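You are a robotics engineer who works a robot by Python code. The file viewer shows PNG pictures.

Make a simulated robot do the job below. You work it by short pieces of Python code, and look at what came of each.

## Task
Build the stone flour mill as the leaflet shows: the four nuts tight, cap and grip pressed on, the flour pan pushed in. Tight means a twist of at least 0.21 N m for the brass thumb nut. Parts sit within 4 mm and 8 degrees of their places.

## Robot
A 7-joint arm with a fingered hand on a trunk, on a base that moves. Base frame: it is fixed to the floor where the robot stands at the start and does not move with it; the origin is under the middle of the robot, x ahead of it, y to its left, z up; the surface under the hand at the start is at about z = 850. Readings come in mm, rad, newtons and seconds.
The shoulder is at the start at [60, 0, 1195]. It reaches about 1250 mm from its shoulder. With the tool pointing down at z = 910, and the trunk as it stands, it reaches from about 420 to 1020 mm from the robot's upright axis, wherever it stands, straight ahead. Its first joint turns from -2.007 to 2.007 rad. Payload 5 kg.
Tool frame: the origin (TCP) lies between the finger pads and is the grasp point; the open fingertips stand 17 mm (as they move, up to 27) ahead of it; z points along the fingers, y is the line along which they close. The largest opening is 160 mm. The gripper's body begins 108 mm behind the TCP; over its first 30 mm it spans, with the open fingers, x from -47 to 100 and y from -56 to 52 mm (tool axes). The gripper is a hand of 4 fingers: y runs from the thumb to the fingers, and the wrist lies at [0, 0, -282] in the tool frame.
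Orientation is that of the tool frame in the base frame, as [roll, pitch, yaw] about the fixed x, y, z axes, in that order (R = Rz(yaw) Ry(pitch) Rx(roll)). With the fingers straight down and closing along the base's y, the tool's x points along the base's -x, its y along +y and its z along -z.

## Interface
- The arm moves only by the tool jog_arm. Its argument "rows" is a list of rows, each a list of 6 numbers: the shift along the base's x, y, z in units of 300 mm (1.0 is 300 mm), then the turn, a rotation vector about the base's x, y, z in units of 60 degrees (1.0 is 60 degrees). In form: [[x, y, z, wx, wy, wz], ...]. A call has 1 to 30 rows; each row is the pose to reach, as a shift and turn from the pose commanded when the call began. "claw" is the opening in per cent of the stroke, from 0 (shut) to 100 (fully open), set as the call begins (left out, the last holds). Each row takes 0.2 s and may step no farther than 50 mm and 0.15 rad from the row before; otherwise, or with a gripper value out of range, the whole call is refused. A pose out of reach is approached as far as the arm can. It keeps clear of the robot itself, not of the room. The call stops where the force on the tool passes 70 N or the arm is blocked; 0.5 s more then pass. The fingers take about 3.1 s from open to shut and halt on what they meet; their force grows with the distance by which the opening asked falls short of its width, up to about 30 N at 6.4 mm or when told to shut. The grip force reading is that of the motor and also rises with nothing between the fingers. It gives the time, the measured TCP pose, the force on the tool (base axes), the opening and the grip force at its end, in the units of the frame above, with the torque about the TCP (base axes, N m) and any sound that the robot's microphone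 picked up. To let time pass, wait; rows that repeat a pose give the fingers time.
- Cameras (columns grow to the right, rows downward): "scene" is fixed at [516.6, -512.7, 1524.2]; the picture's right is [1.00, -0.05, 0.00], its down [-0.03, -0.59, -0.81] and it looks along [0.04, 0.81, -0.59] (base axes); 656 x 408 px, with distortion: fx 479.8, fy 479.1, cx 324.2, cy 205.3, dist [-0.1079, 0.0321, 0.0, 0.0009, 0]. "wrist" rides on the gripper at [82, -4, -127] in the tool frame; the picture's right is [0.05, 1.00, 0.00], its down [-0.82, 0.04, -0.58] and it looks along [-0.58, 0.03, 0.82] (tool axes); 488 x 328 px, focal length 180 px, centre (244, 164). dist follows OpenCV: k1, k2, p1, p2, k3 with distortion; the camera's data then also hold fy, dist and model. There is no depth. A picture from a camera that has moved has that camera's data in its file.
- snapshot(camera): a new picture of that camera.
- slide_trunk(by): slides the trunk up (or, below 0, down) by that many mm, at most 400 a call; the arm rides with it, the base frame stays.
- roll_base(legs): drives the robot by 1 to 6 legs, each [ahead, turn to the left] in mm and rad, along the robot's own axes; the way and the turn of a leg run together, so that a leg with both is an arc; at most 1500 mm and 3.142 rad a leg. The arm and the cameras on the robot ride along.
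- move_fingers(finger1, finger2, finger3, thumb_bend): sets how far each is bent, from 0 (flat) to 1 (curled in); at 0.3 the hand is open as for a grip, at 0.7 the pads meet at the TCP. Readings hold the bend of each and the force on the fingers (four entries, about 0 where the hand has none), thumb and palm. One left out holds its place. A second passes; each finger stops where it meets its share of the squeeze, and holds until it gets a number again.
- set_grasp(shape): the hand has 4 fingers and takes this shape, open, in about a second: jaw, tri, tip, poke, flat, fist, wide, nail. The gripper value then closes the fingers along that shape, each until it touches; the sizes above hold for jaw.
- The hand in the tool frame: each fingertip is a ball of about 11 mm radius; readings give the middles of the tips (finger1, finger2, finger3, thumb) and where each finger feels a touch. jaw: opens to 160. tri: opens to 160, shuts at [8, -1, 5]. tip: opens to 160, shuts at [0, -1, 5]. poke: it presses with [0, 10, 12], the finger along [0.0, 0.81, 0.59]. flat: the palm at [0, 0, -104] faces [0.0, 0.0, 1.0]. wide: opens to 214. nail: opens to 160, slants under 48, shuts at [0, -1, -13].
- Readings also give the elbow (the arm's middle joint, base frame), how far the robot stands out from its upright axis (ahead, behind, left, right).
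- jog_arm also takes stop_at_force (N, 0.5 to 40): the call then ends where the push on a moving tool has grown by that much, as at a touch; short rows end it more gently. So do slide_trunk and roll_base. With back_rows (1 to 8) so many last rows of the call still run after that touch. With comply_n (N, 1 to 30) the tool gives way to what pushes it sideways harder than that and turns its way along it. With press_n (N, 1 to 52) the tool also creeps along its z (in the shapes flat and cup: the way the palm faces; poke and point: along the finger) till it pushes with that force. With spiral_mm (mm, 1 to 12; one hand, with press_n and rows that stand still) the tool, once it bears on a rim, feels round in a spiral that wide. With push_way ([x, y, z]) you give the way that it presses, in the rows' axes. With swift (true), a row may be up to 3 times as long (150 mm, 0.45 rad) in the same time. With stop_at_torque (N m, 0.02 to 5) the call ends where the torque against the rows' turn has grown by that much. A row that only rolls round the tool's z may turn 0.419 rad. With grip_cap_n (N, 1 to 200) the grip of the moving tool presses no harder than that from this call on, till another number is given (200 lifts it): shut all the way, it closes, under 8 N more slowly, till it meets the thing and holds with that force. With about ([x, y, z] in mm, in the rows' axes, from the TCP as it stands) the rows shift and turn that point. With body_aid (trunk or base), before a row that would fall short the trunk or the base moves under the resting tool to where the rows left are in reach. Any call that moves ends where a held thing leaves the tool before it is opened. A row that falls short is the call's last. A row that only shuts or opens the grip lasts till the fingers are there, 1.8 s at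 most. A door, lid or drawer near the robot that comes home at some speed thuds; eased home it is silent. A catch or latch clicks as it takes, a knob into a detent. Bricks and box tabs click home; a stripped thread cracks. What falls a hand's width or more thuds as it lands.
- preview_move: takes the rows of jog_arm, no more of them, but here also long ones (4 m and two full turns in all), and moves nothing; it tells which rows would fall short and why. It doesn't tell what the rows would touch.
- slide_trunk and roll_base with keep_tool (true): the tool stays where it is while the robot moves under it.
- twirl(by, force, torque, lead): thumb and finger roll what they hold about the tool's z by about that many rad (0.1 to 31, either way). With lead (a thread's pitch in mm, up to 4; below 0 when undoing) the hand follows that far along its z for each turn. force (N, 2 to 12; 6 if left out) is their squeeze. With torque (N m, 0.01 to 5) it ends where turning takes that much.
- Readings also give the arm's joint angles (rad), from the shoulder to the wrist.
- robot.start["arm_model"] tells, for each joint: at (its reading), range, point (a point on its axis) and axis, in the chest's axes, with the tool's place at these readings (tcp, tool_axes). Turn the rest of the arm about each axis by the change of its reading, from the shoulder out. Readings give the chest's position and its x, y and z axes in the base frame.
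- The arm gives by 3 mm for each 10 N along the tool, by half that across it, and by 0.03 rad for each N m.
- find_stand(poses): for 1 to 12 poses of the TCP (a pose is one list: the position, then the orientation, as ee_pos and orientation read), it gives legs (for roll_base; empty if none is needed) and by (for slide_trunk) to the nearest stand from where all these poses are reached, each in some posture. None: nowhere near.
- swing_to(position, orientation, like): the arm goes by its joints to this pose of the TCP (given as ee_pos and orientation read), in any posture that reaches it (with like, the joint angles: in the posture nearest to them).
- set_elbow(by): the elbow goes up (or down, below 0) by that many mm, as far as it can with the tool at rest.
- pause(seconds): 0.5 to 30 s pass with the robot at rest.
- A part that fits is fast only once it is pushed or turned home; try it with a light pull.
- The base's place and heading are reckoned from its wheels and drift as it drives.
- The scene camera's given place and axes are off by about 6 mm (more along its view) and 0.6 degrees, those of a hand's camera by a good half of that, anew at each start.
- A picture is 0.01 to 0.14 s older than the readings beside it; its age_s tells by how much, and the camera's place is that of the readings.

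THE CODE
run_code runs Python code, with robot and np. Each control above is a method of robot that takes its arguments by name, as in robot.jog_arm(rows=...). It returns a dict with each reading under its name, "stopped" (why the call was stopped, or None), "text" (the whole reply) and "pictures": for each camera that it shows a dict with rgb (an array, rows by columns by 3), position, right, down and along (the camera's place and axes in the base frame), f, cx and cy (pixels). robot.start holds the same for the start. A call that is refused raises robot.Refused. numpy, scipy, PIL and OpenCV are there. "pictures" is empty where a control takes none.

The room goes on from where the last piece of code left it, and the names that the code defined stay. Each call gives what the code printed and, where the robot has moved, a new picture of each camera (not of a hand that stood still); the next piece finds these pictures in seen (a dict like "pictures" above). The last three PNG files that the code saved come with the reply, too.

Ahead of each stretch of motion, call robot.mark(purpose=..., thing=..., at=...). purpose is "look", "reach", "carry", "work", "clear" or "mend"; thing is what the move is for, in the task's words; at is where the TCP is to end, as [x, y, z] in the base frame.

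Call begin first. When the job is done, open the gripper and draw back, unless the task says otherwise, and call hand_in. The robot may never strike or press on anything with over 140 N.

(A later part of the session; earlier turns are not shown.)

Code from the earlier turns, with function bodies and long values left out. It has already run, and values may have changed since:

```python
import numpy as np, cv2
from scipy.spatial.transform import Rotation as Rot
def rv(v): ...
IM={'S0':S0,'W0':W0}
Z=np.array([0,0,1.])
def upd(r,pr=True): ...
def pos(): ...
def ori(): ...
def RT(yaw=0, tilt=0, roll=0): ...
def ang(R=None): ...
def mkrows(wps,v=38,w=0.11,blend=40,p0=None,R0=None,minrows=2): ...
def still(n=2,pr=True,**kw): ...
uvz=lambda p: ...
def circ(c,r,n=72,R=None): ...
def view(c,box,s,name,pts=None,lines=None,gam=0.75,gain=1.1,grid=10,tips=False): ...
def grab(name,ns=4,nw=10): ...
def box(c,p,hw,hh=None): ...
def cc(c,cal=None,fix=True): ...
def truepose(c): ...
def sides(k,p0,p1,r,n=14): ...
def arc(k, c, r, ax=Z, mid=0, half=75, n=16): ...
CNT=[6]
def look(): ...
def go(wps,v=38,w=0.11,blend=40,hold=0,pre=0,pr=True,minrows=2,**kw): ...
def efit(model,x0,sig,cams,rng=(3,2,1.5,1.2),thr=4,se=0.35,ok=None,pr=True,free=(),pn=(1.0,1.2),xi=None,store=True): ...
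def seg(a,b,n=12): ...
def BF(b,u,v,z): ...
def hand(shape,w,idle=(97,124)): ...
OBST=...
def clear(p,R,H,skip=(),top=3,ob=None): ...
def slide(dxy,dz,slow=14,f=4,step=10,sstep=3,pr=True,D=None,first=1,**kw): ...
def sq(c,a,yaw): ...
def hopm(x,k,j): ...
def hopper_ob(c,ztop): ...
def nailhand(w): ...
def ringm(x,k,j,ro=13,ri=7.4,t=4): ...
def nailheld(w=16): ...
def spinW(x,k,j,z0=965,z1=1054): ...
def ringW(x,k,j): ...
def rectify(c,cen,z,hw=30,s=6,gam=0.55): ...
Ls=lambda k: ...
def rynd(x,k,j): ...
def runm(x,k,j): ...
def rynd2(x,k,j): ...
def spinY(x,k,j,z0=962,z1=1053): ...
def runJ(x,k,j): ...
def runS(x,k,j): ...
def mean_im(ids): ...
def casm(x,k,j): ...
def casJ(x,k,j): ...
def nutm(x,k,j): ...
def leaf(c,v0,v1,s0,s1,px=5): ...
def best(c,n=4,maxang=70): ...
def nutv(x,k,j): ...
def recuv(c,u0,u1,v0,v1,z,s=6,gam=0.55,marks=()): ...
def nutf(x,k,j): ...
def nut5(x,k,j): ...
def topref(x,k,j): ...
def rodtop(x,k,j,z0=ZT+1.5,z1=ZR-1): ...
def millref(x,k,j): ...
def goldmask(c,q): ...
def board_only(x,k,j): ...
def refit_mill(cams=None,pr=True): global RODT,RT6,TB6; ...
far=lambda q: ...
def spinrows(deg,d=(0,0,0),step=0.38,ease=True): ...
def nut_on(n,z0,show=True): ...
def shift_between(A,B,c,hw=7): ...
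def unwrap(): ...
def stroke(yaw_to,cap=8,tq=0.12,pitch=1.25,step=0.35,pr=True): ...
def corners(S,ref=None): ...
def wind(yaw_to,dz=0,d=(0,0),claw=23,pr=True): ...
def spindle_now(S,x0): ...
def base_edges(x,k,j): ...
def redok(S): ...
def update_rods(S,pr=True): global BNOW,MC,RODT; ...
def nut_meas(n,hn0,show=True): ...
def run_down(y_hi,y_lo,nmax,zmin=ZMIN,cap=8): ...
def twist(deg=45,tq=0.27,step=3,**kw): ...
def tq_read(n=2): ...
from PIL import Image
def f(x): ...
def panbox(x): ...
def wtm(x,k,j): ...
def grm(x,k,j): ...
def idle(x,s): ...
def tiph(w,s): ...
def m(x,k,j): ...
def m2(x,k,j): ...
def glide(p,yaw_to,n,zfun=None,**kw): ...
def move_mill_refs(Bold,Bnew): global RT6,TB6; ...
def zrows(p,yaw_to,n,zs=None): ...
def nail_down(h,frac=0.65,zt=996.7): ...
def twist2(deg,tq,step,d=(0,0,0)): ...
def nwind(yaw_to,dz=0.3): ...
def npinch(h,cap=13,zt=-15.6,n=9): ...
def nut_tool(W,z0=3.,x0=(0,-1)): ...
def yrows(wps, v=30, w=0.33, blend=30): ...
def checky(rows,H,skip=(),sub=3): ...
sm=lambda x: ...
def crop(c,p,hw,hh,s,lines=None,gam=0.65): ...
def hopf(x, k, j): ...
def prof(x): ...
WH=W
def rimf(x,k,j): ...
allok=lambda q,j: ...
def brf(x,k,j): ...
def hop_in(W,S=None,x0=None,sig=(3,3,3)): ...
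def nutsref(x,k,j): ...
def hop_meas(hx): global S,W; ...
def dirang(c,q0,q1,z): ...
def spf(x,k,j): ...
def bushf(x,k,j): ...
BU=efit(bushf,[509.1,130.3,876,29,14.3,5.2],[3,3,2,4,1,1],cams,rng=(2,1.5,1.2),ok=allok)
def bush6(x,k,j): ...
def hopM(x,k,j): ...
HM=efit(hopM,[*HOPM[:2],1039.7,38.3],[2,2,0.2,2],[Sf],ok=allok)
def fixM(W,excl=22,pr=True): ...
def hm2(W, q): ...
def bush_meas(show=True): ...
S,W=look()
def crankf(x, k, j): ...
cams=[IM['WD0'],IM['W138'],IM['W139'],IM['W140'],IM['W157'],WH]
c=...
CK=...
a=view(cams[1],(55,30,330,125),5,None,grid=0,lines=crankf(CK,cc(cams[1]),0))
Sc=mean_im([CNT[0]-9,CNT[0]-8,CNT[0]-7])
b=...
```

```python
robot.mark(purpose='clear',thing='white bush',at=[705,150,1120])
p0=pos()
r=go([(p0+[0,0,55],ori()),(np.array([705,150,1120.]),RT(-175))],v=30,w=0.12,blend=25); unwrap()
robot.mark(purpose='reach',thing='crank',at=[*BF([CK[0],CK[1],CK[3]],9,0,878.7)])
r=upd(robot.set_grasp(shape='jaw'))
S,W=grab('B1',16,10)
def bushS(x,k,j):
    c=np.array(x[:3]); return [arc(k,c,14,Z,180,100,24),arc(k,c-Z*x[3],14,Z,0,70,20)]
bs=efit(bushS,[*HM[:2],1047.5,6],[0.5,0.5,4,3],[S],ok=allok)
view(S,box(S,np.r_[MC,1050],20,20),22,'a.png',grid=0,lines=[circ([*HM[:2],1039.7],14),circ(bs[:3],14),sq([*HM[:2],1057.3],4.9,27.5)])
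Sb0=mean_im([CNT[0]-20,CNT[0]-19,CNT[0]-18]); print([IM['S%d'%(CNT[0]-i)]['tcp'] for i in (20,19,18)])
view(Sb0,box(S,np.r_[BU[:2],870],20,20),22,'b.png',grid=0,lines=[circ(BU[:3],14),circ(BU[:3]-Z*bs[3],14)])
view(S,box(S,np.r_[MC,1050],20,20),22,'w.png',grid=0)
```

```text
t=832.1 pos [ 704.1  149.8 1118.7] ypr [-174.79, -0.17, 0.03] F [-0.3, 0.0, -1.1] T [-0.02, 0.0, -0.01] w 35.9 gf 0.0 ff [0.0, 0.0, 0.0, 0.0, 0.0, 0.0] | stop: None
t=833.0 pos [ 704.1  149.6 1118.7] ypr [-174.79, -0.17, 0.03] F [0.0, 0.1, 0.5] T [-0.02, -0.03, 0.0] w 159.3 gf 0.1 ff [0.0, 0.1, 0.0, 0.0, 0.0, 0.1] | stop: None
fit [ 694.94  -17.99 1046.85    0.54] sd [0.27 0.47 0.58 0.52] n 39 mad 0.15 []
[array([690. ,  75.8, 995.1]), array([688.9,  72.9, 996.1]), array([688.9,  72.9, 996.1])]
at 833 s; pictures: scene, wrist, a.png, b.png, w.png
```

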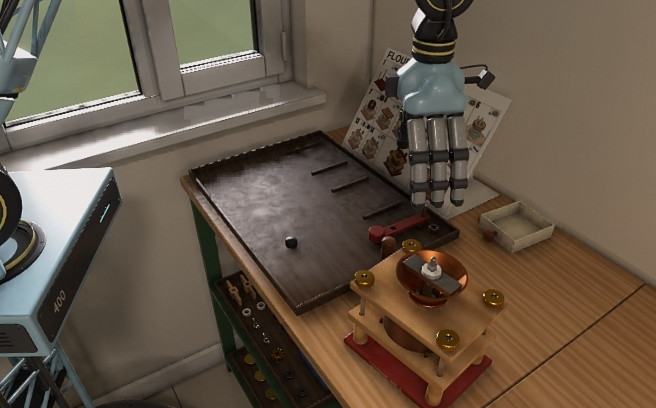

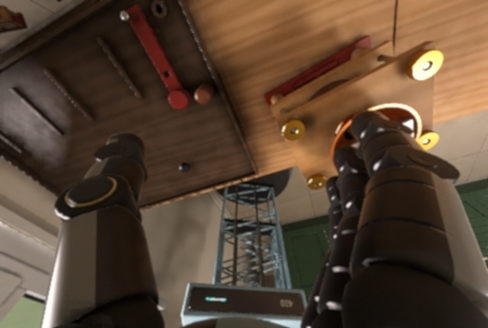

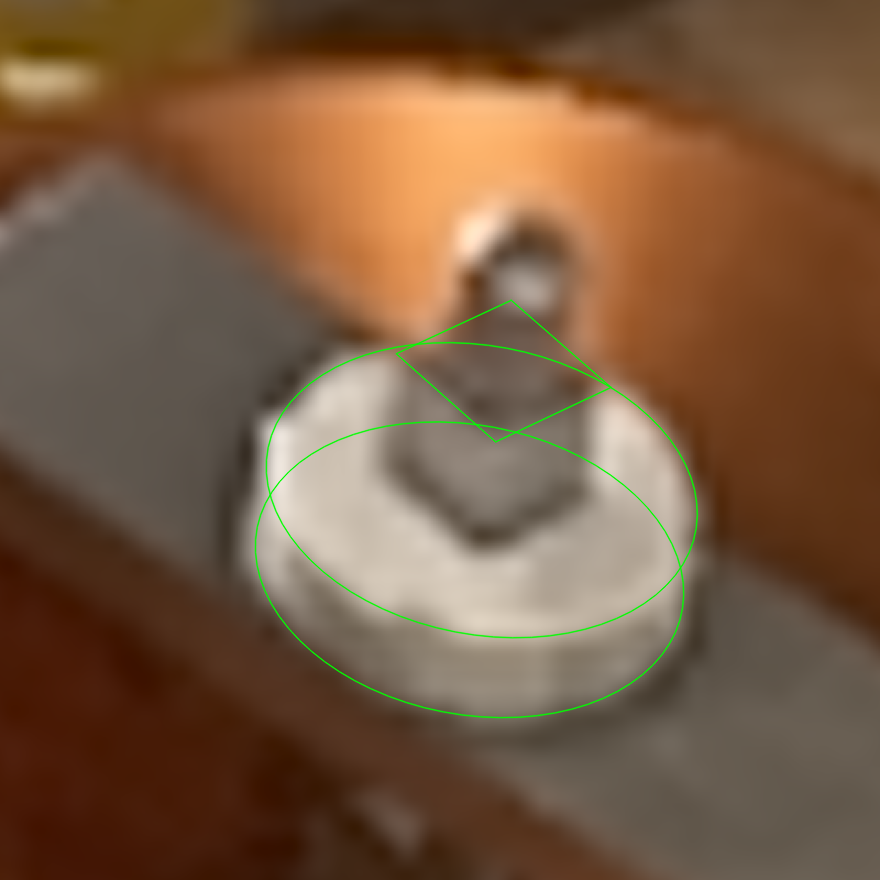

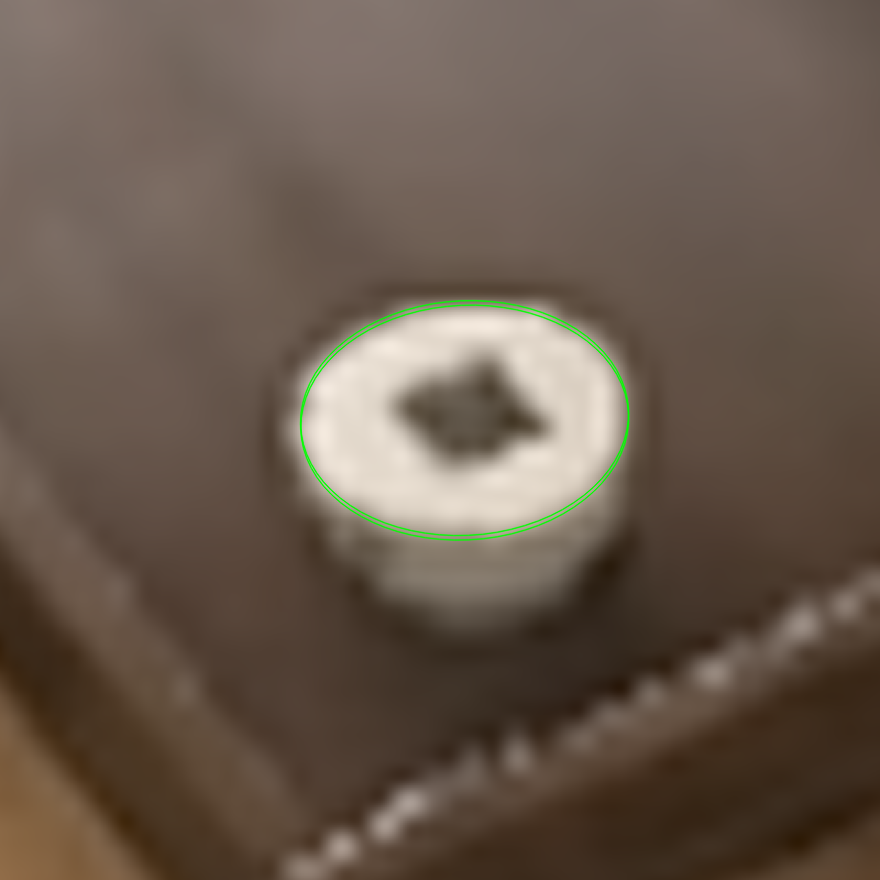

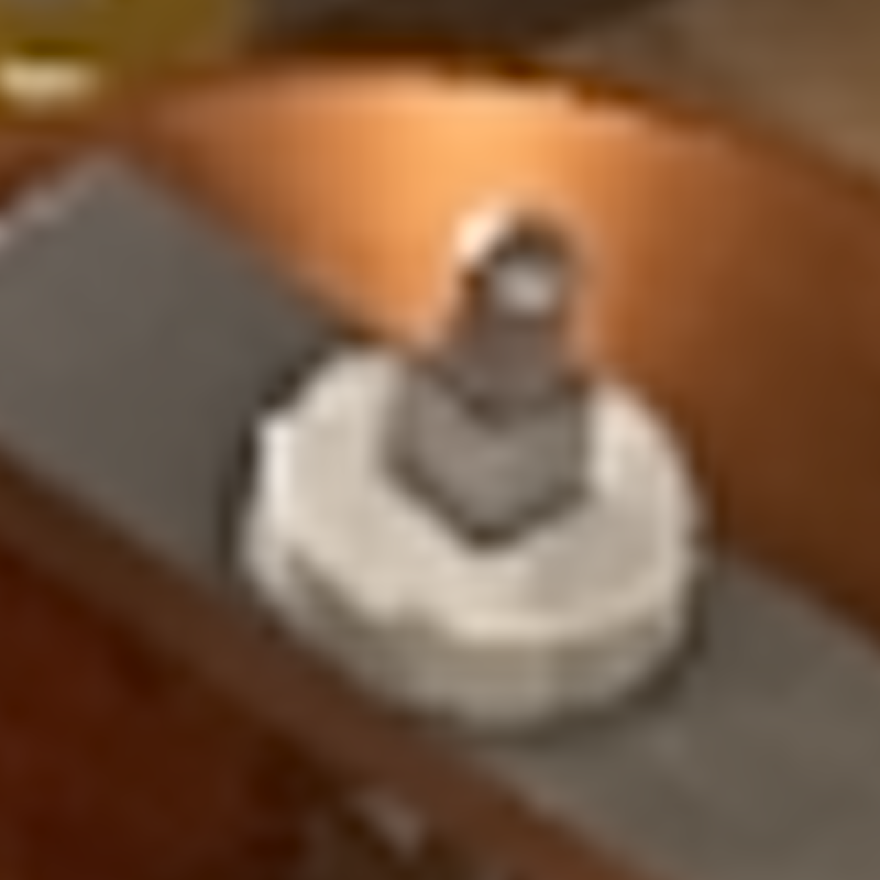

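```python
import inspect
S,W=look()
view(S,(0,0,656,408),2,'a.png',grid=0 or 50)
view(W,(0,0,488,328),2,'b.png',grid=50)
print(CK, CNT)
```

```text
[706.13 289.05 876.69  29.57  12.46  97.68   5.3   85.16 909.66   4.92] [227]
at 833 s; pictures: a.png, b.png
```

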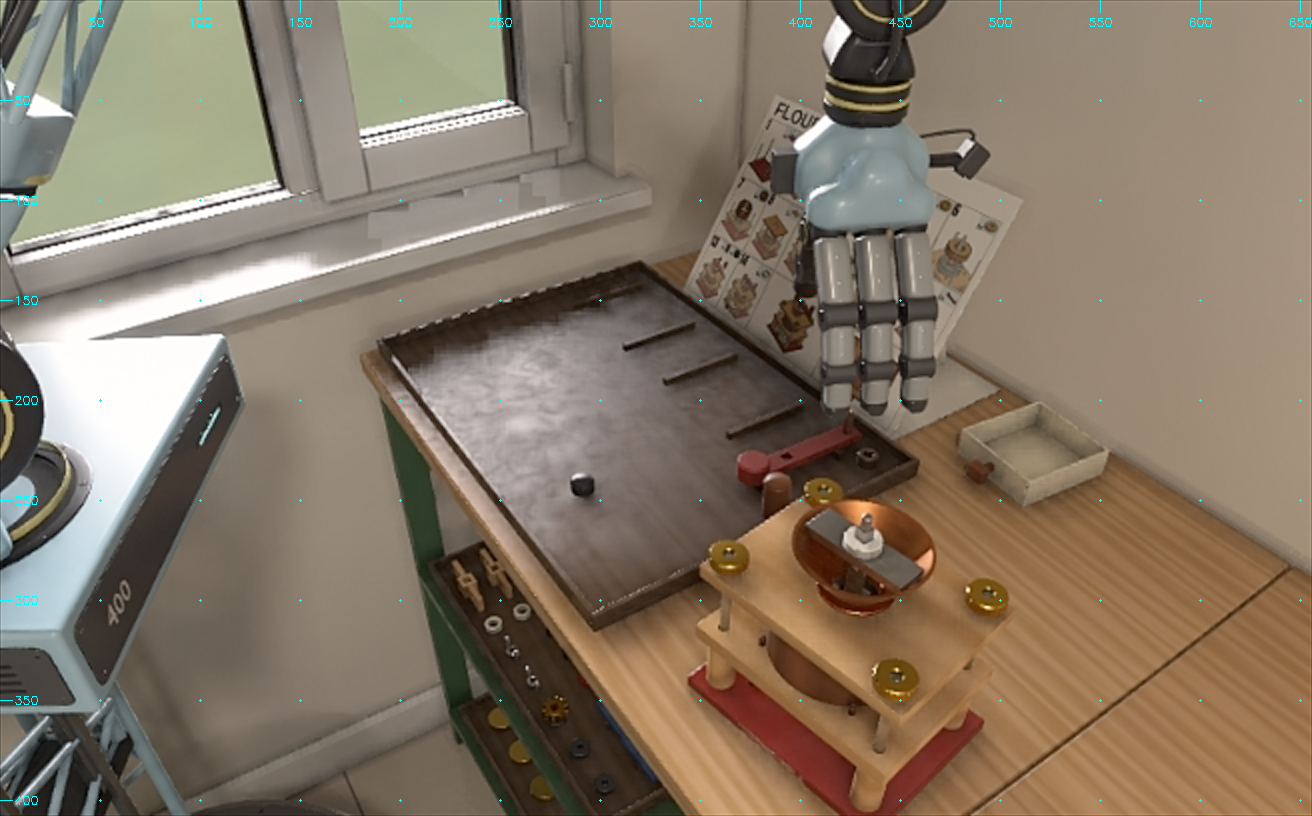

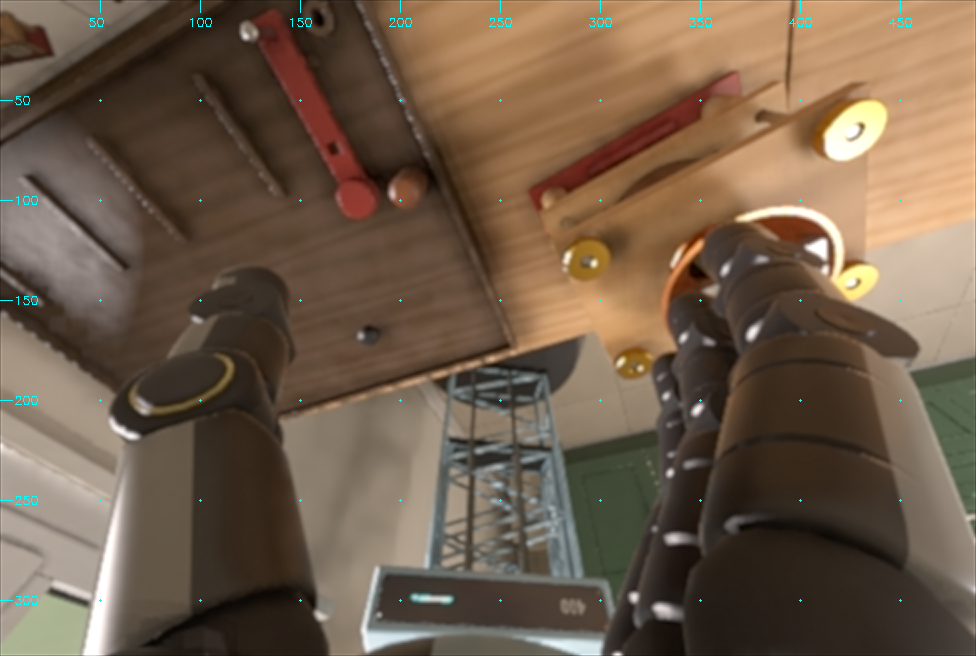

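```python
OBST.pop('white',None)
Pg=BF([CK[0],CK[1],CK[3]],9,0,878.9); Rg=RT(CK[3]-180,0,-1.5)
print(Pg, clear(Pg,Rg,hand('jaw',37),skip=(),top=6))
hov=Pg+[0,0,36]
wps=[(np.array([Pg[0]-2,Pg[1]-12,1020]),RT(CK[3]-180-4,0,-1.5)),(hov+[0,0,30],Rg),(hov,Rg)]
rows=mkrows(wps,v=27,blend=[70,15]); print(len(rows))
for i,rw in enumerate(rows):
    w=max(37,160-51*0.2*max(0,i-1)); rw=np.array(rw)
    print(i,w,(pos()+rw[:3]*300).round(),clear(pos()+rw[:3]*300,rv(rw[3:]*np.radians(60))@ori(),hand('jaw',w),top=1))
print(robot.preview_move(rows=rows)['text'])
```

```text
[713.95 293.49 878.9 ] [(1.6, 'tray', [0, -32, 4]), (2.7, 'crank', [30, 30, 6]), (7.4, 'grip', [-30, 48, -25]), (8.4, 'crankwt', [-30, 30, 6]), (8.6, 'table', [0, -32, 4]), (18.1, 'stand', [30, 35, -2])]
12
0 160.0 [ 704.  155. 1115.] [(63.6, 'hopM', [-30, 91, 6])]
1 160.0 [ 705.  171. 1103.] [(60.5, 'hopM', [-30, 91, 6])]
2 149.8 [ 707.  192. 1087.] [(59.6, 'nFL', [-30, 86, 6])]
3 139.6 [ 708.  213. 1071.] [(54.8, 'nFL', [-30, 81, 6])]
4 129.4 [ 709.  235. 1055.] [(63.2, 'nFL', [-30, 76, 6])]
5 119.19999999999999 [ 710.  254. 1037.] [(75.9, 'board', [-30, 71, 6])]
6 109.0 [ 712.  272. 1017.] [(91.8, 'board', [-30, 66, 6])]
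7 98.8 [713. 284. 994.] [(75.1, 'grip', [-30, 60, 6])]
8 88.6 [713. 290. 968.] [(50.0, 'grip', [-30, 55, 6])]
9 78.39999999999999 [714. 293. 941.] [(26.4, 'grip', [-30, 50, 6])]
10 68.19999999999999 [714. 293. 922.] [(12.2, 'grip', [-30, 45, 6])]
11 57.999999999999986 [714. 293. 915.] [(10.4, 'grip', [-30, 40, 6])]
every row is in reach
fingertips at the last pose, as now bent (base frame): [[786.0, 228.0, 912.0], [759.0, 215.0, 911.0], [734.0, 198.0, 912.0], [670.0, 371.0, 908.0]]
at 833 s; pictures: scene, wrist
```

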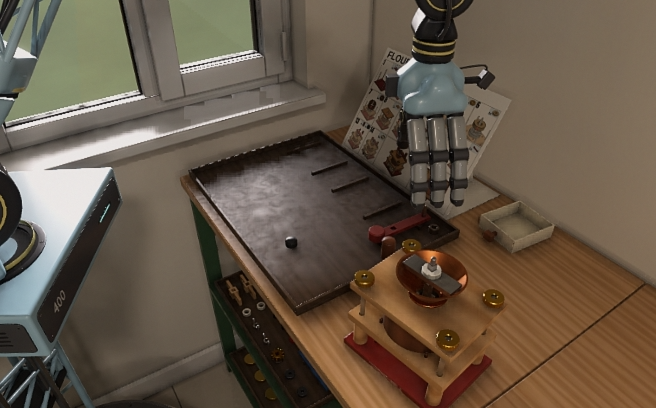

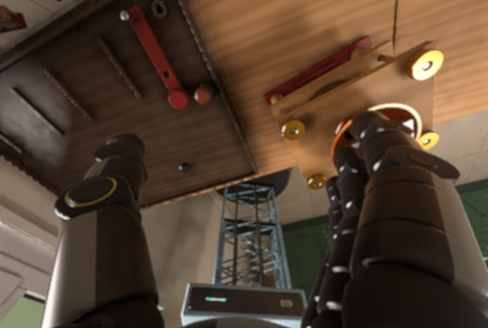

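```python
robot.mark(purpose='reach',thing='crank',at=Pg.tolist())
r=go(wps,v=22,blend=[70,15],claw=23); unwrap()
S,W=look()
Ls=crankf(CK,cc(W),0)
view(W,(120,20,370,260),4,'a.png',lines=Ls,tips=True)
view(S,box(S,Pg,70,55),7,'b.png',lines=crankf(CK,cc(S),0),tips=True)
print(W['tips'])
```

```text
t=836.5 pos [715.8 290.2 916.5] ypr [-150.55, 0.06, 1.75] F [0.2, 0.1, -0.4] T [0.01, -0.02, 0.0] w 37.1 gf 0.0 ff [0.0, 0.0, 0.0, 0.1, 0.0, 0.0] | stop: None
code22:62: RuntimeWarning: invalid value encountered in sqrt
  d=k['position']-p0; d=d-ax*(d@ax); L=np.linalg.norm(d); d/=L; e=np.cross(ax,d); ca=r/L; sa=np.sqrt(1-ca*ca)
code9:17: RuntimeWarning: invalid value encountered in cast
  q=f(proj(k,L)); cv2.polylines(o,[(q*16).astype(np.int32)],False,(0,255,0),1,cv2.LINE_AA,4)
[[ 30.2  28.4   7.3]
 [  0.2  29.3   7.4]
 [-30.4  28.6   6. ]
 [ -0.4 -30.8   3.4]]
at 837 s; pictures: scene, wrist, a.png, b.png
```

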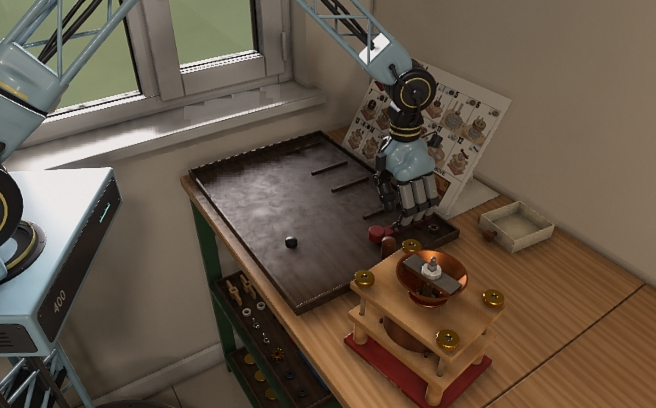

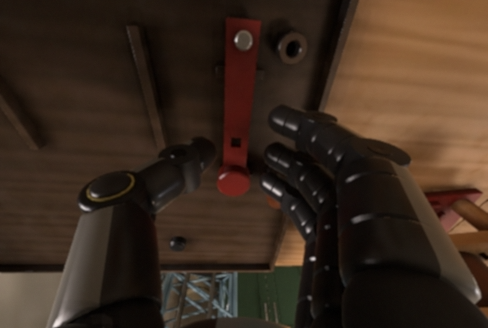

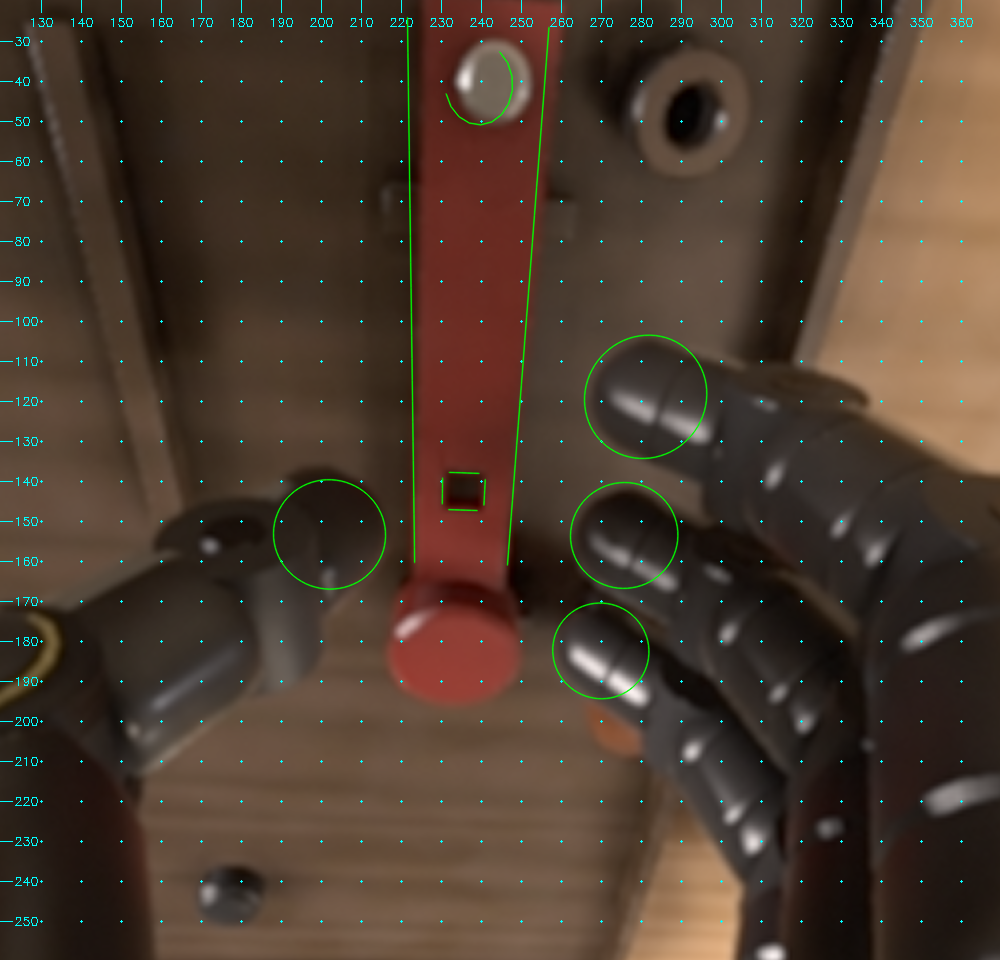

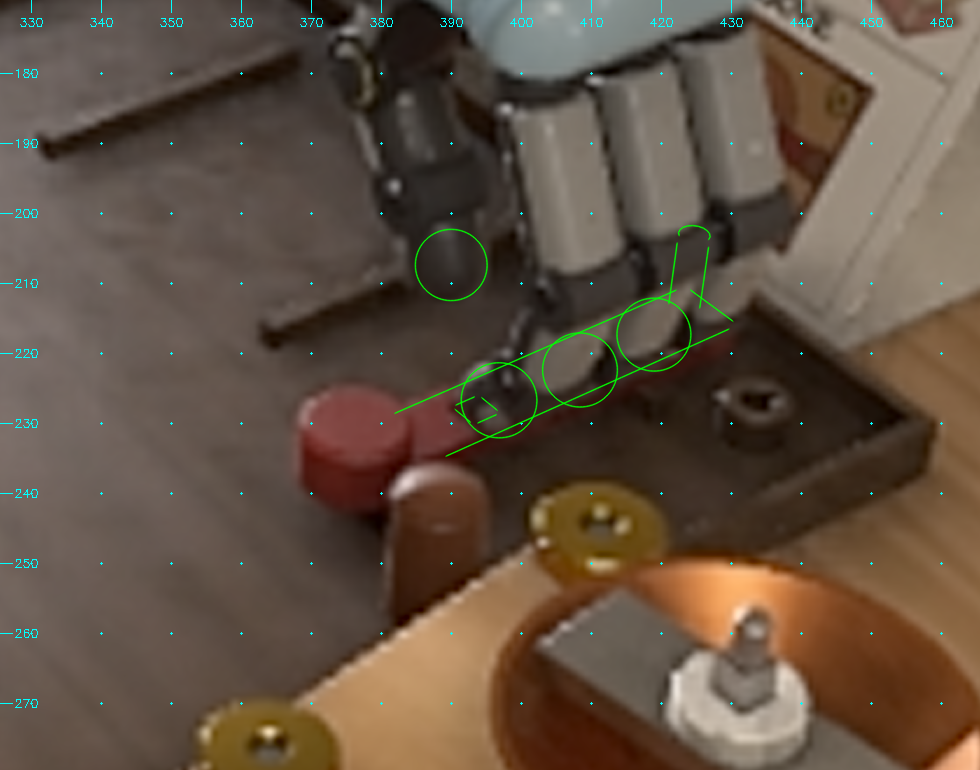

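```python
def crankw(x,k,j):
    b=[x[0],x[1],x[3]]; z=x[2]; s_=sq(np.array(x[:3]),x[6],x[3])
    L=[seg(BF(b,-22,s*x[4],z),BF(b,x[5]-4,s*x[4],z),30) for s in (1,-1)]+[seg(BF(b,x[5],-10,z),BF(b,x[5],10,z),8)]
    L+=[seg(s_[i]+(s_[i+1]-s_[i])*0.2,s_[i]+(s_[i+1]-s_[i])*0.8,6) for i in range(4)]
    L+=[circ(BF(b,x[7],0,x[8]),x[9])]
    L+=[arc(k,BF(b,x[10],0,x[11]),x[12],Z,180,100,16)]
    return L
x0=np.r_[CK,-44.7,891.5,18]; x0[3]-=1
CK2=efit(crankw,x0,[3,3,0.7,2,0.3,1,0.3,1,0.7,0.3,1,0.7,0.4],[W],ok=allok,rng=(4,3,2,1.5,1.2),thr=3)
view(W,(190,5,290,205),5,'a.png',lines=crankw(CK2,cc(W),0),gam=0.6)
print(ori().T@(CK2[:3]-pos()))
```

```text
fit [706.44 289.2  876.77  28.02  12.21  97.21   5.02  85.24 909.64   4.98 -43.55 890.89  17.81] sd [0.3  0.19 0.58 0.07 0.08 0.39 0.13 0.35 0.69 0.05 0.66 0.6  0.24] n 181 mad 0.15 []
[-8.69 -4.94 39.59]
at 837 s; pictures: a.png
```

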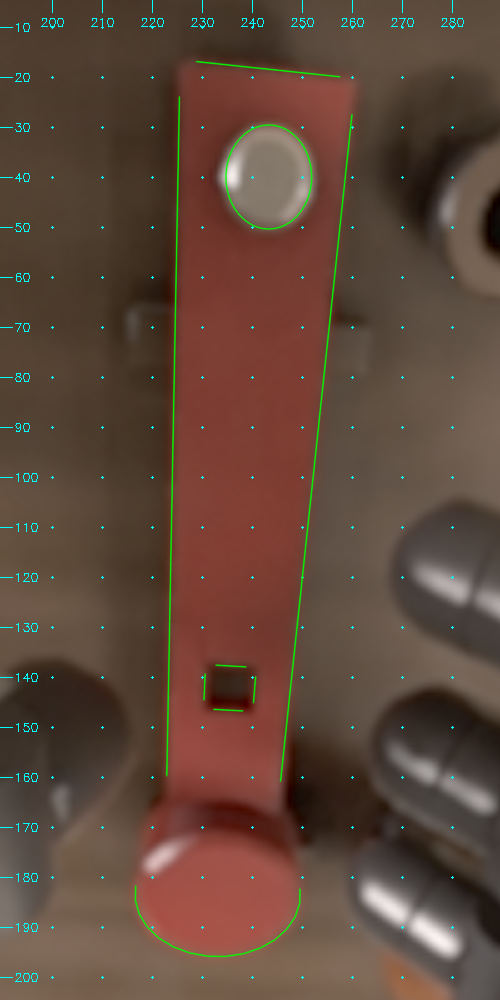

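```python
CK=CK2[:10].copy()
Pg=BF([CK[0],CK[1],CK[3]],9,-1,879.0); d=Pg-pos(); print(d)
D=RT(CK[3]-180,0,-1.7)@ori().T
robot.mark(purpose='reach',thing='crank',at=Pg.tolist())
r=slide(d[:2]*np.array([0.8,0.65]),-d[2],slow=10,f=4,step=7,sstep=4,D=D,first=3); unwrap()
S,W=look()
CK3=efit(crankw,CK2,[3,3,0.7,2,0.1,0.3,0.1,0.3,0.7,0.1,0.7,0.7,0.3],[W],ok=lambda q,j:(q[:,1]>2)&(q[:,1]<175),rng=(4,3,2,1.5,1.2),thr=3)
view(W,(160,0,330,260),4,'a.png',lines=crankw(CK3,cc(W),0),gam=0.6,tips=True)
print(ori().T@(CK3[:3]-pos()))
```

```text
[ -0.95   2.34 -37.5 ]
t=838.5 pos [714.  293.8 879. ] ypr [-151.75, -0.29, 1.58] F [0.6, 0.6, 0.3] T [-0.01, 0.03, 0.03] w 37.1 gf 0.1 ff [0.1, 0.0, 0.1, 0.1, 0.0, 0.1] | stop: None
fit [704.74 290.83 876.64  28.1   12.21  97.16   5.01  85.22 909.29   4.92 -43.55 890.89  17.81] sd [0.17 0.12 0.31 0.07 0.06 0.21 0.08 0.19 0.63 0.05 0.7  0.7  0.3 ] n 150 mad 0.11 []
[-9.55 -1.84  2.36]
at 839 s; pictures: scene, wrist, a.png
```

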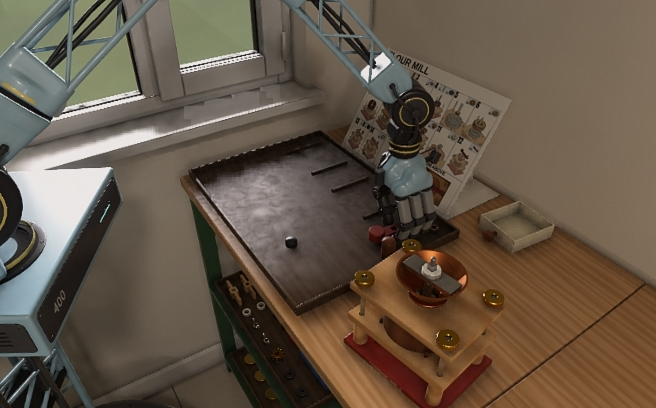

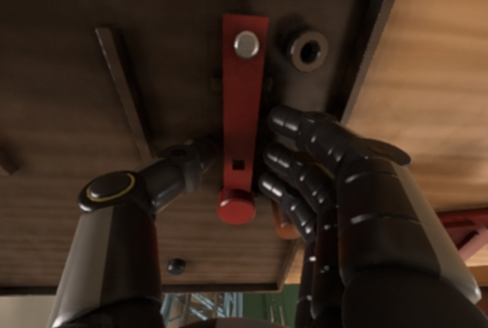

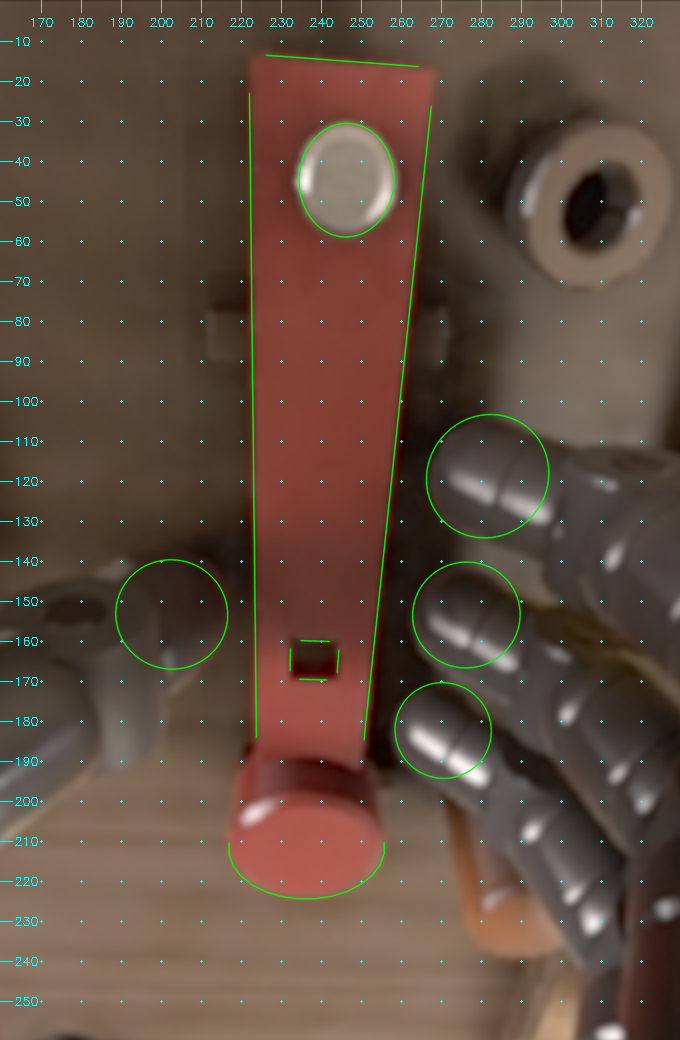

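```python
r=upd(robot.jog_arm(rows=[[0,0,-1.0/300,0,0,0]]*5,claw=0,grip_cap_n=24))
print(r['fingertips'],r['bend'])
S,W=look()
CK4=efit(crankw,CK3,[3,3,0.7,2,0.1,0.3,0.1,0.3,0.7,0.1,0.7,0.7,0.3],[W],ok=lambda q,j:(q[:,1]>2)&((q[:,1]<100)|(abs(q[:,0]-238)<9)),rng=(4,3,2,1.5,1.2),thr=3)
view(W,(160,0,330,260),4,'a.png',lines=crankw(CK4,cc(W),0),gam=0.6,tips=True)
print(ori().T@(CK4[:3]-pos()))
```

```text
t=840.0 pos [714.7 292.1 877.3] ypr [-151.75, -0.29, 1.58] F [0.47, -0.17, 0.44] T [-0.02, -0.02, -0.07] w 21.7 gf 24.6 ff [3.8, 4.1, 2.4, 0.0, 9.7, 0.0] | stop: None
    {'touch': [[30.2, 9.8, 5.5], [0.4, 9.4, 5.5], [-30.2, 10.2, 5.7], [0.5, -13.8, 3.7]]}
[[30.0, 17.8, 6.5], [-0.2, 17.5, 5.6], [-30.6, 19.3, 5.2], [0.5, -24.3, 4.9]] [0.66, 0.66, 0.66, 0.64]
fit [704.61 290.41 876.86  28.39  12.19  97.09   4.97  85.38 908.99   4.81 -43.47 890.77  17.79] sd [0.18 0.15 0.31 0.1  0.07 0.21 0.07 0.19 0.65 0.05 0.6  0.48 0.29] n 130 mad 0.15 []
[-9.68 -3.3   0.4 ]
at 840 s; pictures: scene, wrist, a.png
```

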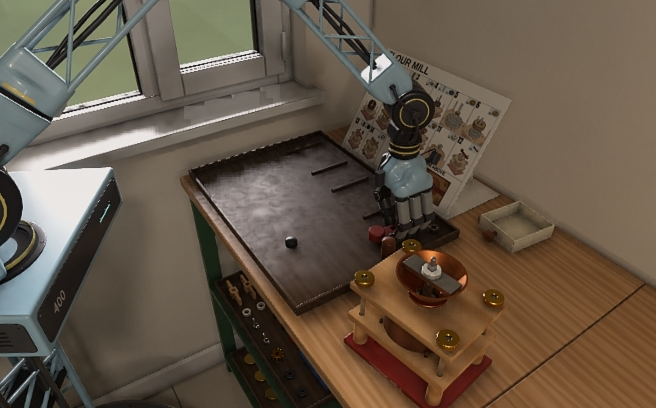

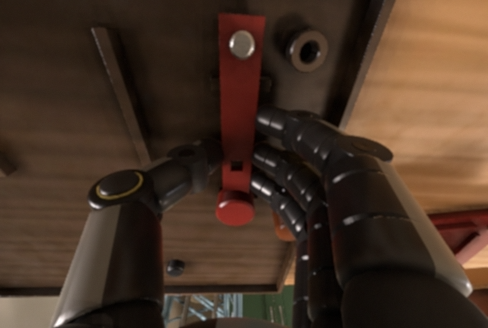

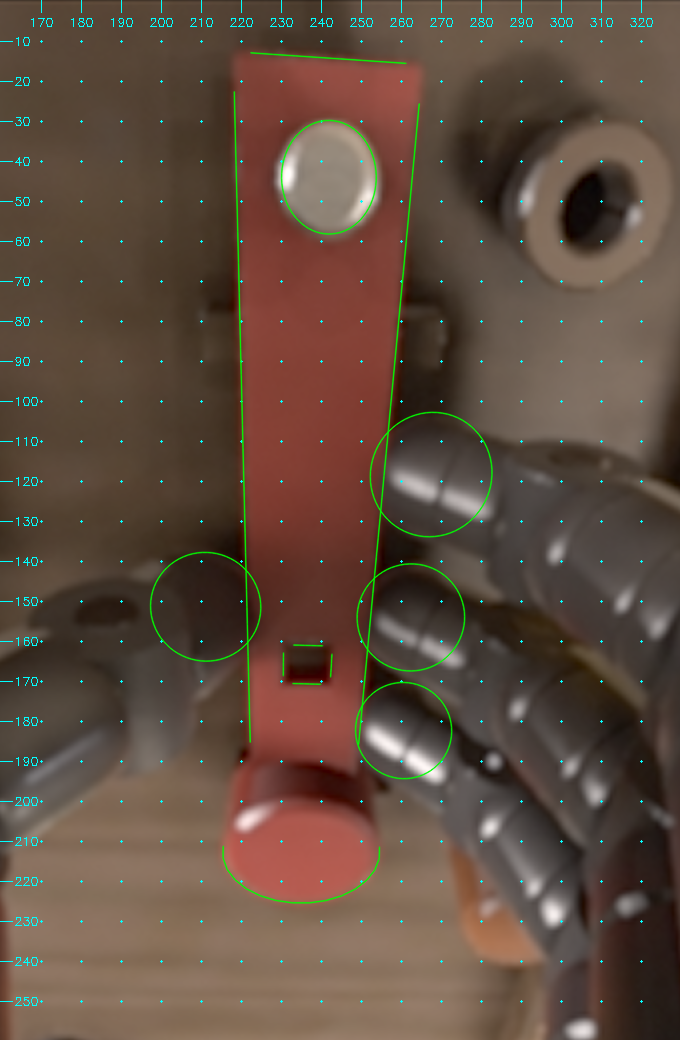

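```python
R0=ori(); p0=pos()
hT=R0.T@(CK4[:3]-p0); RcT=R0.T@rv([0,0,np.radians(CK4[3])])   # crank frame in tool
def crank_sph(hT,RcT):
    P=[[u,v,-5,5.5] for u in np.arange(-20,96,8) for v in (-7,7)]+[[-44,0,-0,18.5],[-44,0,6,16],[85,0,10,6],[85,0,28,6]]
    P=np.array(P,float); return np.c_[hT+P[:,:3]@RcT.T,P[:,3]]
HC=np.vstack([hand('jaw',22),crank_sph(hT,RcT)])
for k in ('crank','crankwt','crankpin'): OBST.pop(k,None)
SPX=np.array([694.7,-18.0])
def pose_for(xy,ztop,yaw):
    R=rv([0,0,np.radians(yaw)])@RcT.T; return np.r_[xy,ztop]-R@hT,R
ph,Rh=pose_for(SPX,1088,-62.5); print(ph,ang(Rh))
Dz=lambda a:rv([0,0,np.radians(a)])
wps=[(p0+[0,0,70],R0),(np.array([708,190,1095]),Dz(-40)@R0),(ph+[1,45,22],Dz(-85)@R0),(ph,Rh)]
rows=mkrows(wps,v=32,blend=[35,80,30]); print(len(rows))
for i,rw in enumerate(rows):
    rw=np.array(rw); print(i,(pos()+rw[:3]*300).round(),clear(pos()+rw[:3]*300,rv(rw[3:]*np.radians(60))@ori(),HC,top=1))
print(robot.preview_move(rows=rows)['text'])
```

```text
[ 696.23  -28.11 1088.44] [117.35  -0.29   1.58]
19
0 [715. 292. 885.] [(5.3, 'tray', [-54, -3, 1])]
1 [715. 292. 909.] [(14.5, 'grip', [-30, 28, -2])]
2 [714. 289. 941.] [(28.2, 'grip', [-30, 22, 6])]
3 [714. 277. 970.] [(49.9, 'grip', [-30, 22, 6])]
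4 [713. 261. 993.] [(71.7, 'grip', [-30, 22, 6])]
5 [ 712.  245. 1016.] [(93.4, 'grip', [-54, -3, 1])]
6 [ 711.  228. 1039.] [(94.1, 'board', [-30, 40, -18])]
7 [ 709.  212. 1060.] [(94.0, 'nFL', [0, 40, -18])]
8 [ 708.  193. 1076.] [(89.2, 'nFL', [0, 22, 6])]
9 [ 707.  173. 1088.] [(82.8, 'nFL', [0, 22, 6])]
10 [ 706.  151. 1097.] [(77.7, 'nFL', [0, 22, 6])]
11 [ 704.  128. 1101.] [(72.5, 'hopM', [30, 22, 6])]
12 [ 703.  103. 1103.] [(57.0, 'hopM', [30, 22, 6])]
13 [ 701.   79. 1105.] [(49.6, 'hopM', [30, 22, 6])]
14 [ 700.   55. 1107.] [(33.7, 'spindle', [30, 22, 6])]
15 [ 698.   31. 1109.] [(23.1, 'spindle', [30, 22, 6])]
16 [ 697.    1. 1102.] [(17.9, 'spindle', [0, 22, 6])]
17 [ 696.  -21. 1092.] [(10.8, 'spindle', [0, 22, 6])]
18 [ 696.  -28. 1088.] [(8.0, 'spindle', [-14, 4, 6])]
every row is in reach
fingertips at the last pose, as now bent (base frame): [[693.0, -62.0, 1083.0], [680.0, -35.0, 1083.0], [665.0, -9.0, 1083.0], [717.0, -16.0, 1084.0]]
at 840 s; pictures: scene, wrist
```

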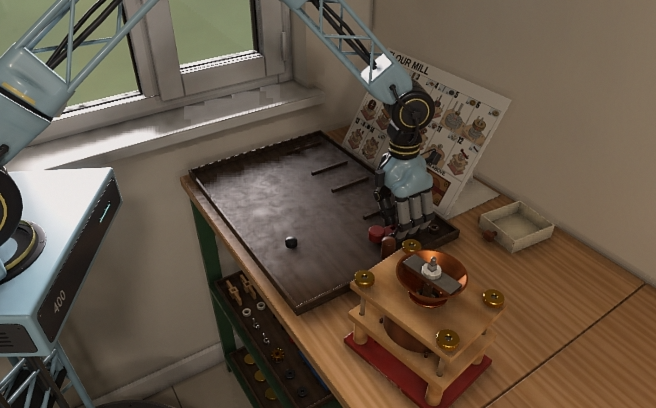

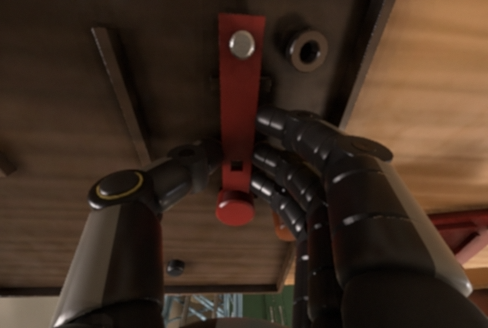

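```python
robot.mark(purpose='carry',thing='crank',at=(ph-[0,0,31]).tolist())
r=upd(robot.jog_arm(rows=[[0,0,z/300,0,0,0] for z in (4,12,24,36)],grip_cap_n=40))
S,W=look()
def crank6(x,k,j):
    # pose of the held crank: x[:3] hole top centre, x[3:6] rotvec (deg) on RC0
    R=rv(np.radians(x[3:6]))@RC0; o=np.array(x[:3]); P=lambda u,v,z=0:o+R@np.array([u,v,z],float); hw=12.2;h=5.0
    L=[seg(P(48,s*hw),P(93,s*hw),16) for s in (1,-1)]+[seg(P(-20,hw),P(-13,hw),5),seg(P(14,hw),P(45,hw),10),seg(P(97.15,-10),P(97.15,10),8)]
    c4=[P(h,h),P(-h,h),P(-h,-h),P(h,-h),P(h,h)]
    L+=[seg(c4[i]+(c4[i+1]-c4[i])*0.2,c4[i]+(c4[i+1]-c4[i])*0.8,6) for i in range(4)]
    t=np.linspace(0,2*np.pi,25); L+=[np.array([P(85.3+4.9*np.cos(a),4.9*np.sin(a),32.6) for a in t])]
    L+=[np.array([P(-43.5+17.8*np.cos(a),17.8*np.sin(a),14.1) for a in np.radians(np.linspace(85,275,20))])]
    return L
def held_crank(W,hT,RcT,pr=True):
    global RC0
    RC0=W['R']@RcT; x=efit(crank6,np.r_[W['tcp']+W['R']@hT,0,0,0],[2,2,2,3,3,3],[W],ok=lambda q,j:q[:,1]>2,rng=(3,2,1.5,1.2),thr=3,pr=pr)
    tp,tR=truepose(W); R=rv(np.radians(x[3:6]))@RC0
    return tR.T@(x[:3]-tp),tR.T@R,x
h2,R2,x=held_crank(W,hT,RcT); print(h2,hT,r['touch'])
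view(W,(160,0,330,260),4,'a.png',lines=crank6(x,cc(W),0),gam=0.6,tips=True)
ok=np.linalg.norm(h2-hT)<2.5 and np.linalg.norm(x[3:6])<4
print(ok)
if ok:
    hT,RcT=h2,R2
    ph,Rh=pose_for(SPX,1088,-62.5); print(ph,ang(Rh))
    wps=[(p0+[0,0,75],R0),(np.array([708,190,1095]),Dz(-40)@R0),(ph+[1,45,22],Dz(-85)@R0),(ph+[0,1,0],Rh)]
    r=go(wps,v=32,blend=[25,80,30]); unwrap(); print(r['touch'])
    S,W=look()
    view(S,box(S,[695,-18,1060],60,50),8,'b.png')
```

```text
t=841.2 pos [713.9 294.1 912.2] ypr [-151.75, -0.17, 1.58] F [-0.7, 0.1, -2.3] T [0.0, -0.05, 0.03] w 20.2 gf 30.3 ff [9.2, 9.3, 8.1, 0.0, 26.5, 0.1] | stop: None
    {'touch': [[29.9, 9.9, 6.2], [0.8, 10.2, 5.0], [-30.2, 10.1, 4.7], [-0.5, -13.5, 3.9]]}
fit [703.85 291.53 911.47   0.89   0.84   0.53] sd [0.08 0.09 0.2  0.17 0.16 0.08] n 113 mad 0.23 []
[-10.07  -2.51   0.69] [-9.68 -3.3   0.4 ] [[29.9, 9.9, 6.2], [0.8, 10.2, 5.0], [-30.2, 10.1, 4.7], [-0.5, -13.5, 3.9]]
True
[ 697.04  -28.1  1088.82] [116.82   0.04   2.76]
t=845.3 pos [ 698.9  -29.  1088.1] ypr [116.8, 0.4, 2.67] F [0.7, -0.7, -3.3] T [0.0, -0.02, 0.0] w 20.1 gf 30.8 ff [10.2, 9.0, 8.3, 0.1, 27.3, 0.0] | stop: None
    {'touch': [[29.9, 8.7, 4.7], [0.1, 10.2, 6.5], [-30.0, 10.6, 4.6], [0.1, -14.5, 3.5]]}
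[[29.9, 8.7, 4.7], [0.1, 10.2, 6.5], [-30.0, 10.6, 4.6], [0.1, -14.5, 3.5]]
at 845 s; pictures: scene, wrist, a.png, b.png
```

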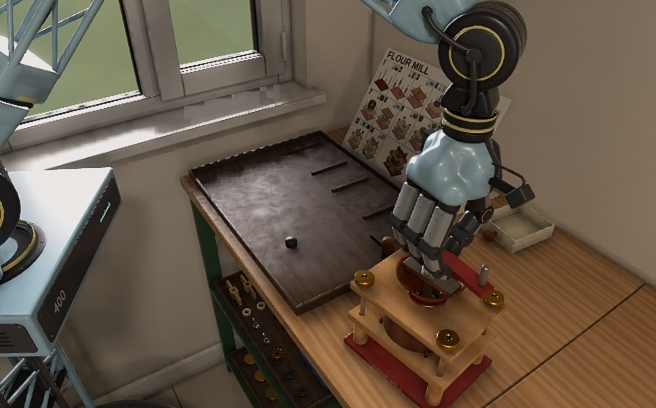

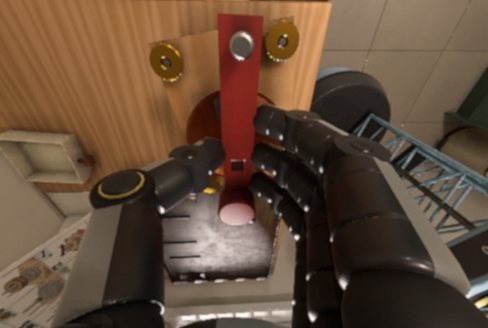

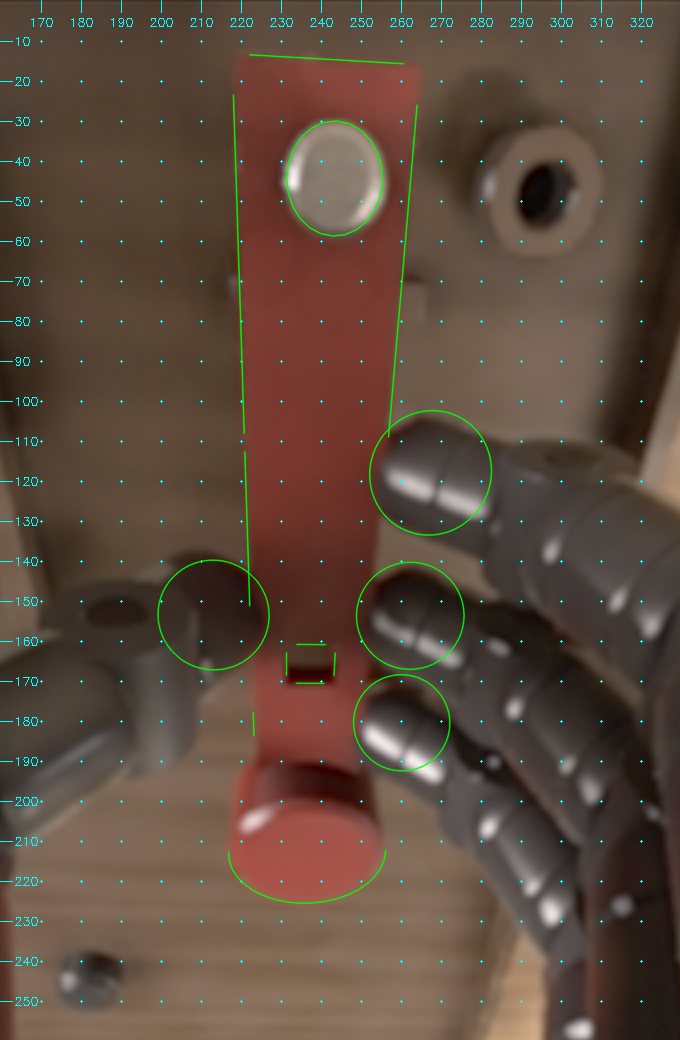

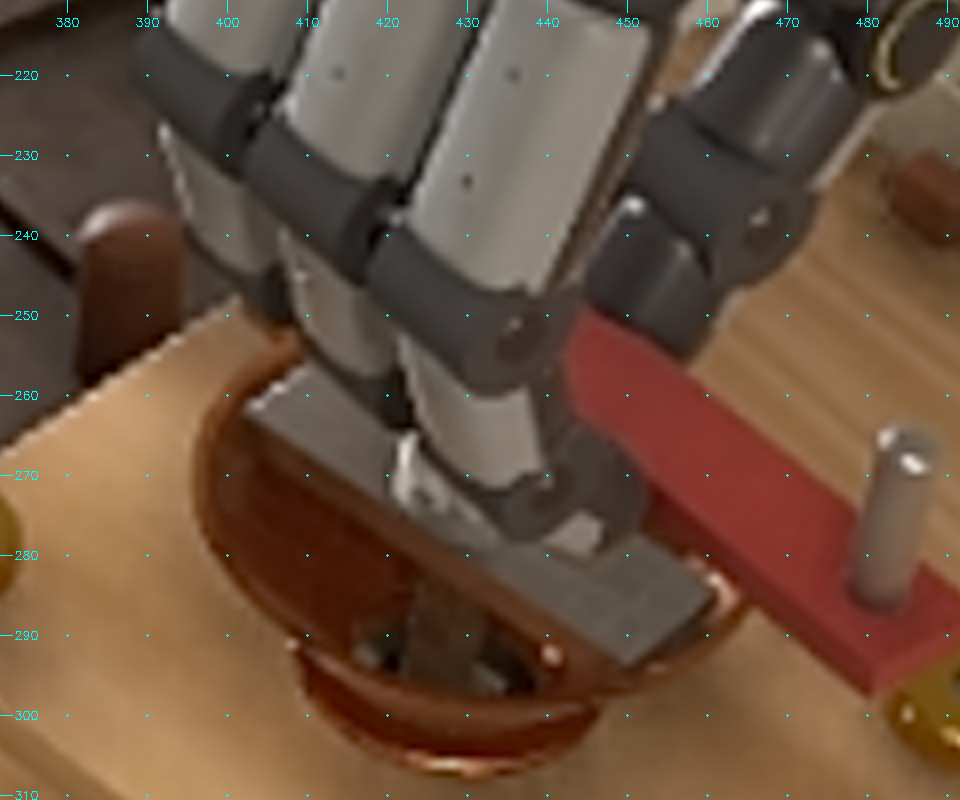

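```python
def okc(W):
    return lambda q,j: hm2(W,q)&~((abs(q[:,0]-240)<26)&(q[:,1]>8))
W.pop('fix',None)
efit(lambda x,k,j:nutsref(x,k,j)+topref(x,k,j)+hopM(HM,k,j)[:1]+hopM(HM,k,j)[2:],[0.],[1.],[W],free=(0,),ok=okc(W),pn=(1.5,1.5))
h3,R3,x=held_crank(W,hT,RcT); print(h3, Rot.from_matrix(rv(np.radians(x[3:6]))@RC0).as_euler('ZYX',degrees=True))
k=cc(W)
view(W,(130,0,340,230),5,'a.png',lines=crank6(x,k,0)+nutsref([0],k,0)+topref([0],k,0)+hopM(HM,k,0),gam=0.6)
print(W['fix'])
```

```text
fit [0.] sd [1.] n 65 mad 0.21 [[-0.52, 0.24, 0.51]]
fit [ 695.74  -19.26 1087.26   -1.16    0.45    0.38] sd [0.09 0.08 0.19 0.15 0.18 0.1 ] n 111 mad 0.2 []
[-9.68 -1.99  1.18] [-62.13  -1.18  -0.85]
[ 0.35  0.71 -0.13  0.34  0.11 -0.4 ]
at 845 s; pictures: a.png
```

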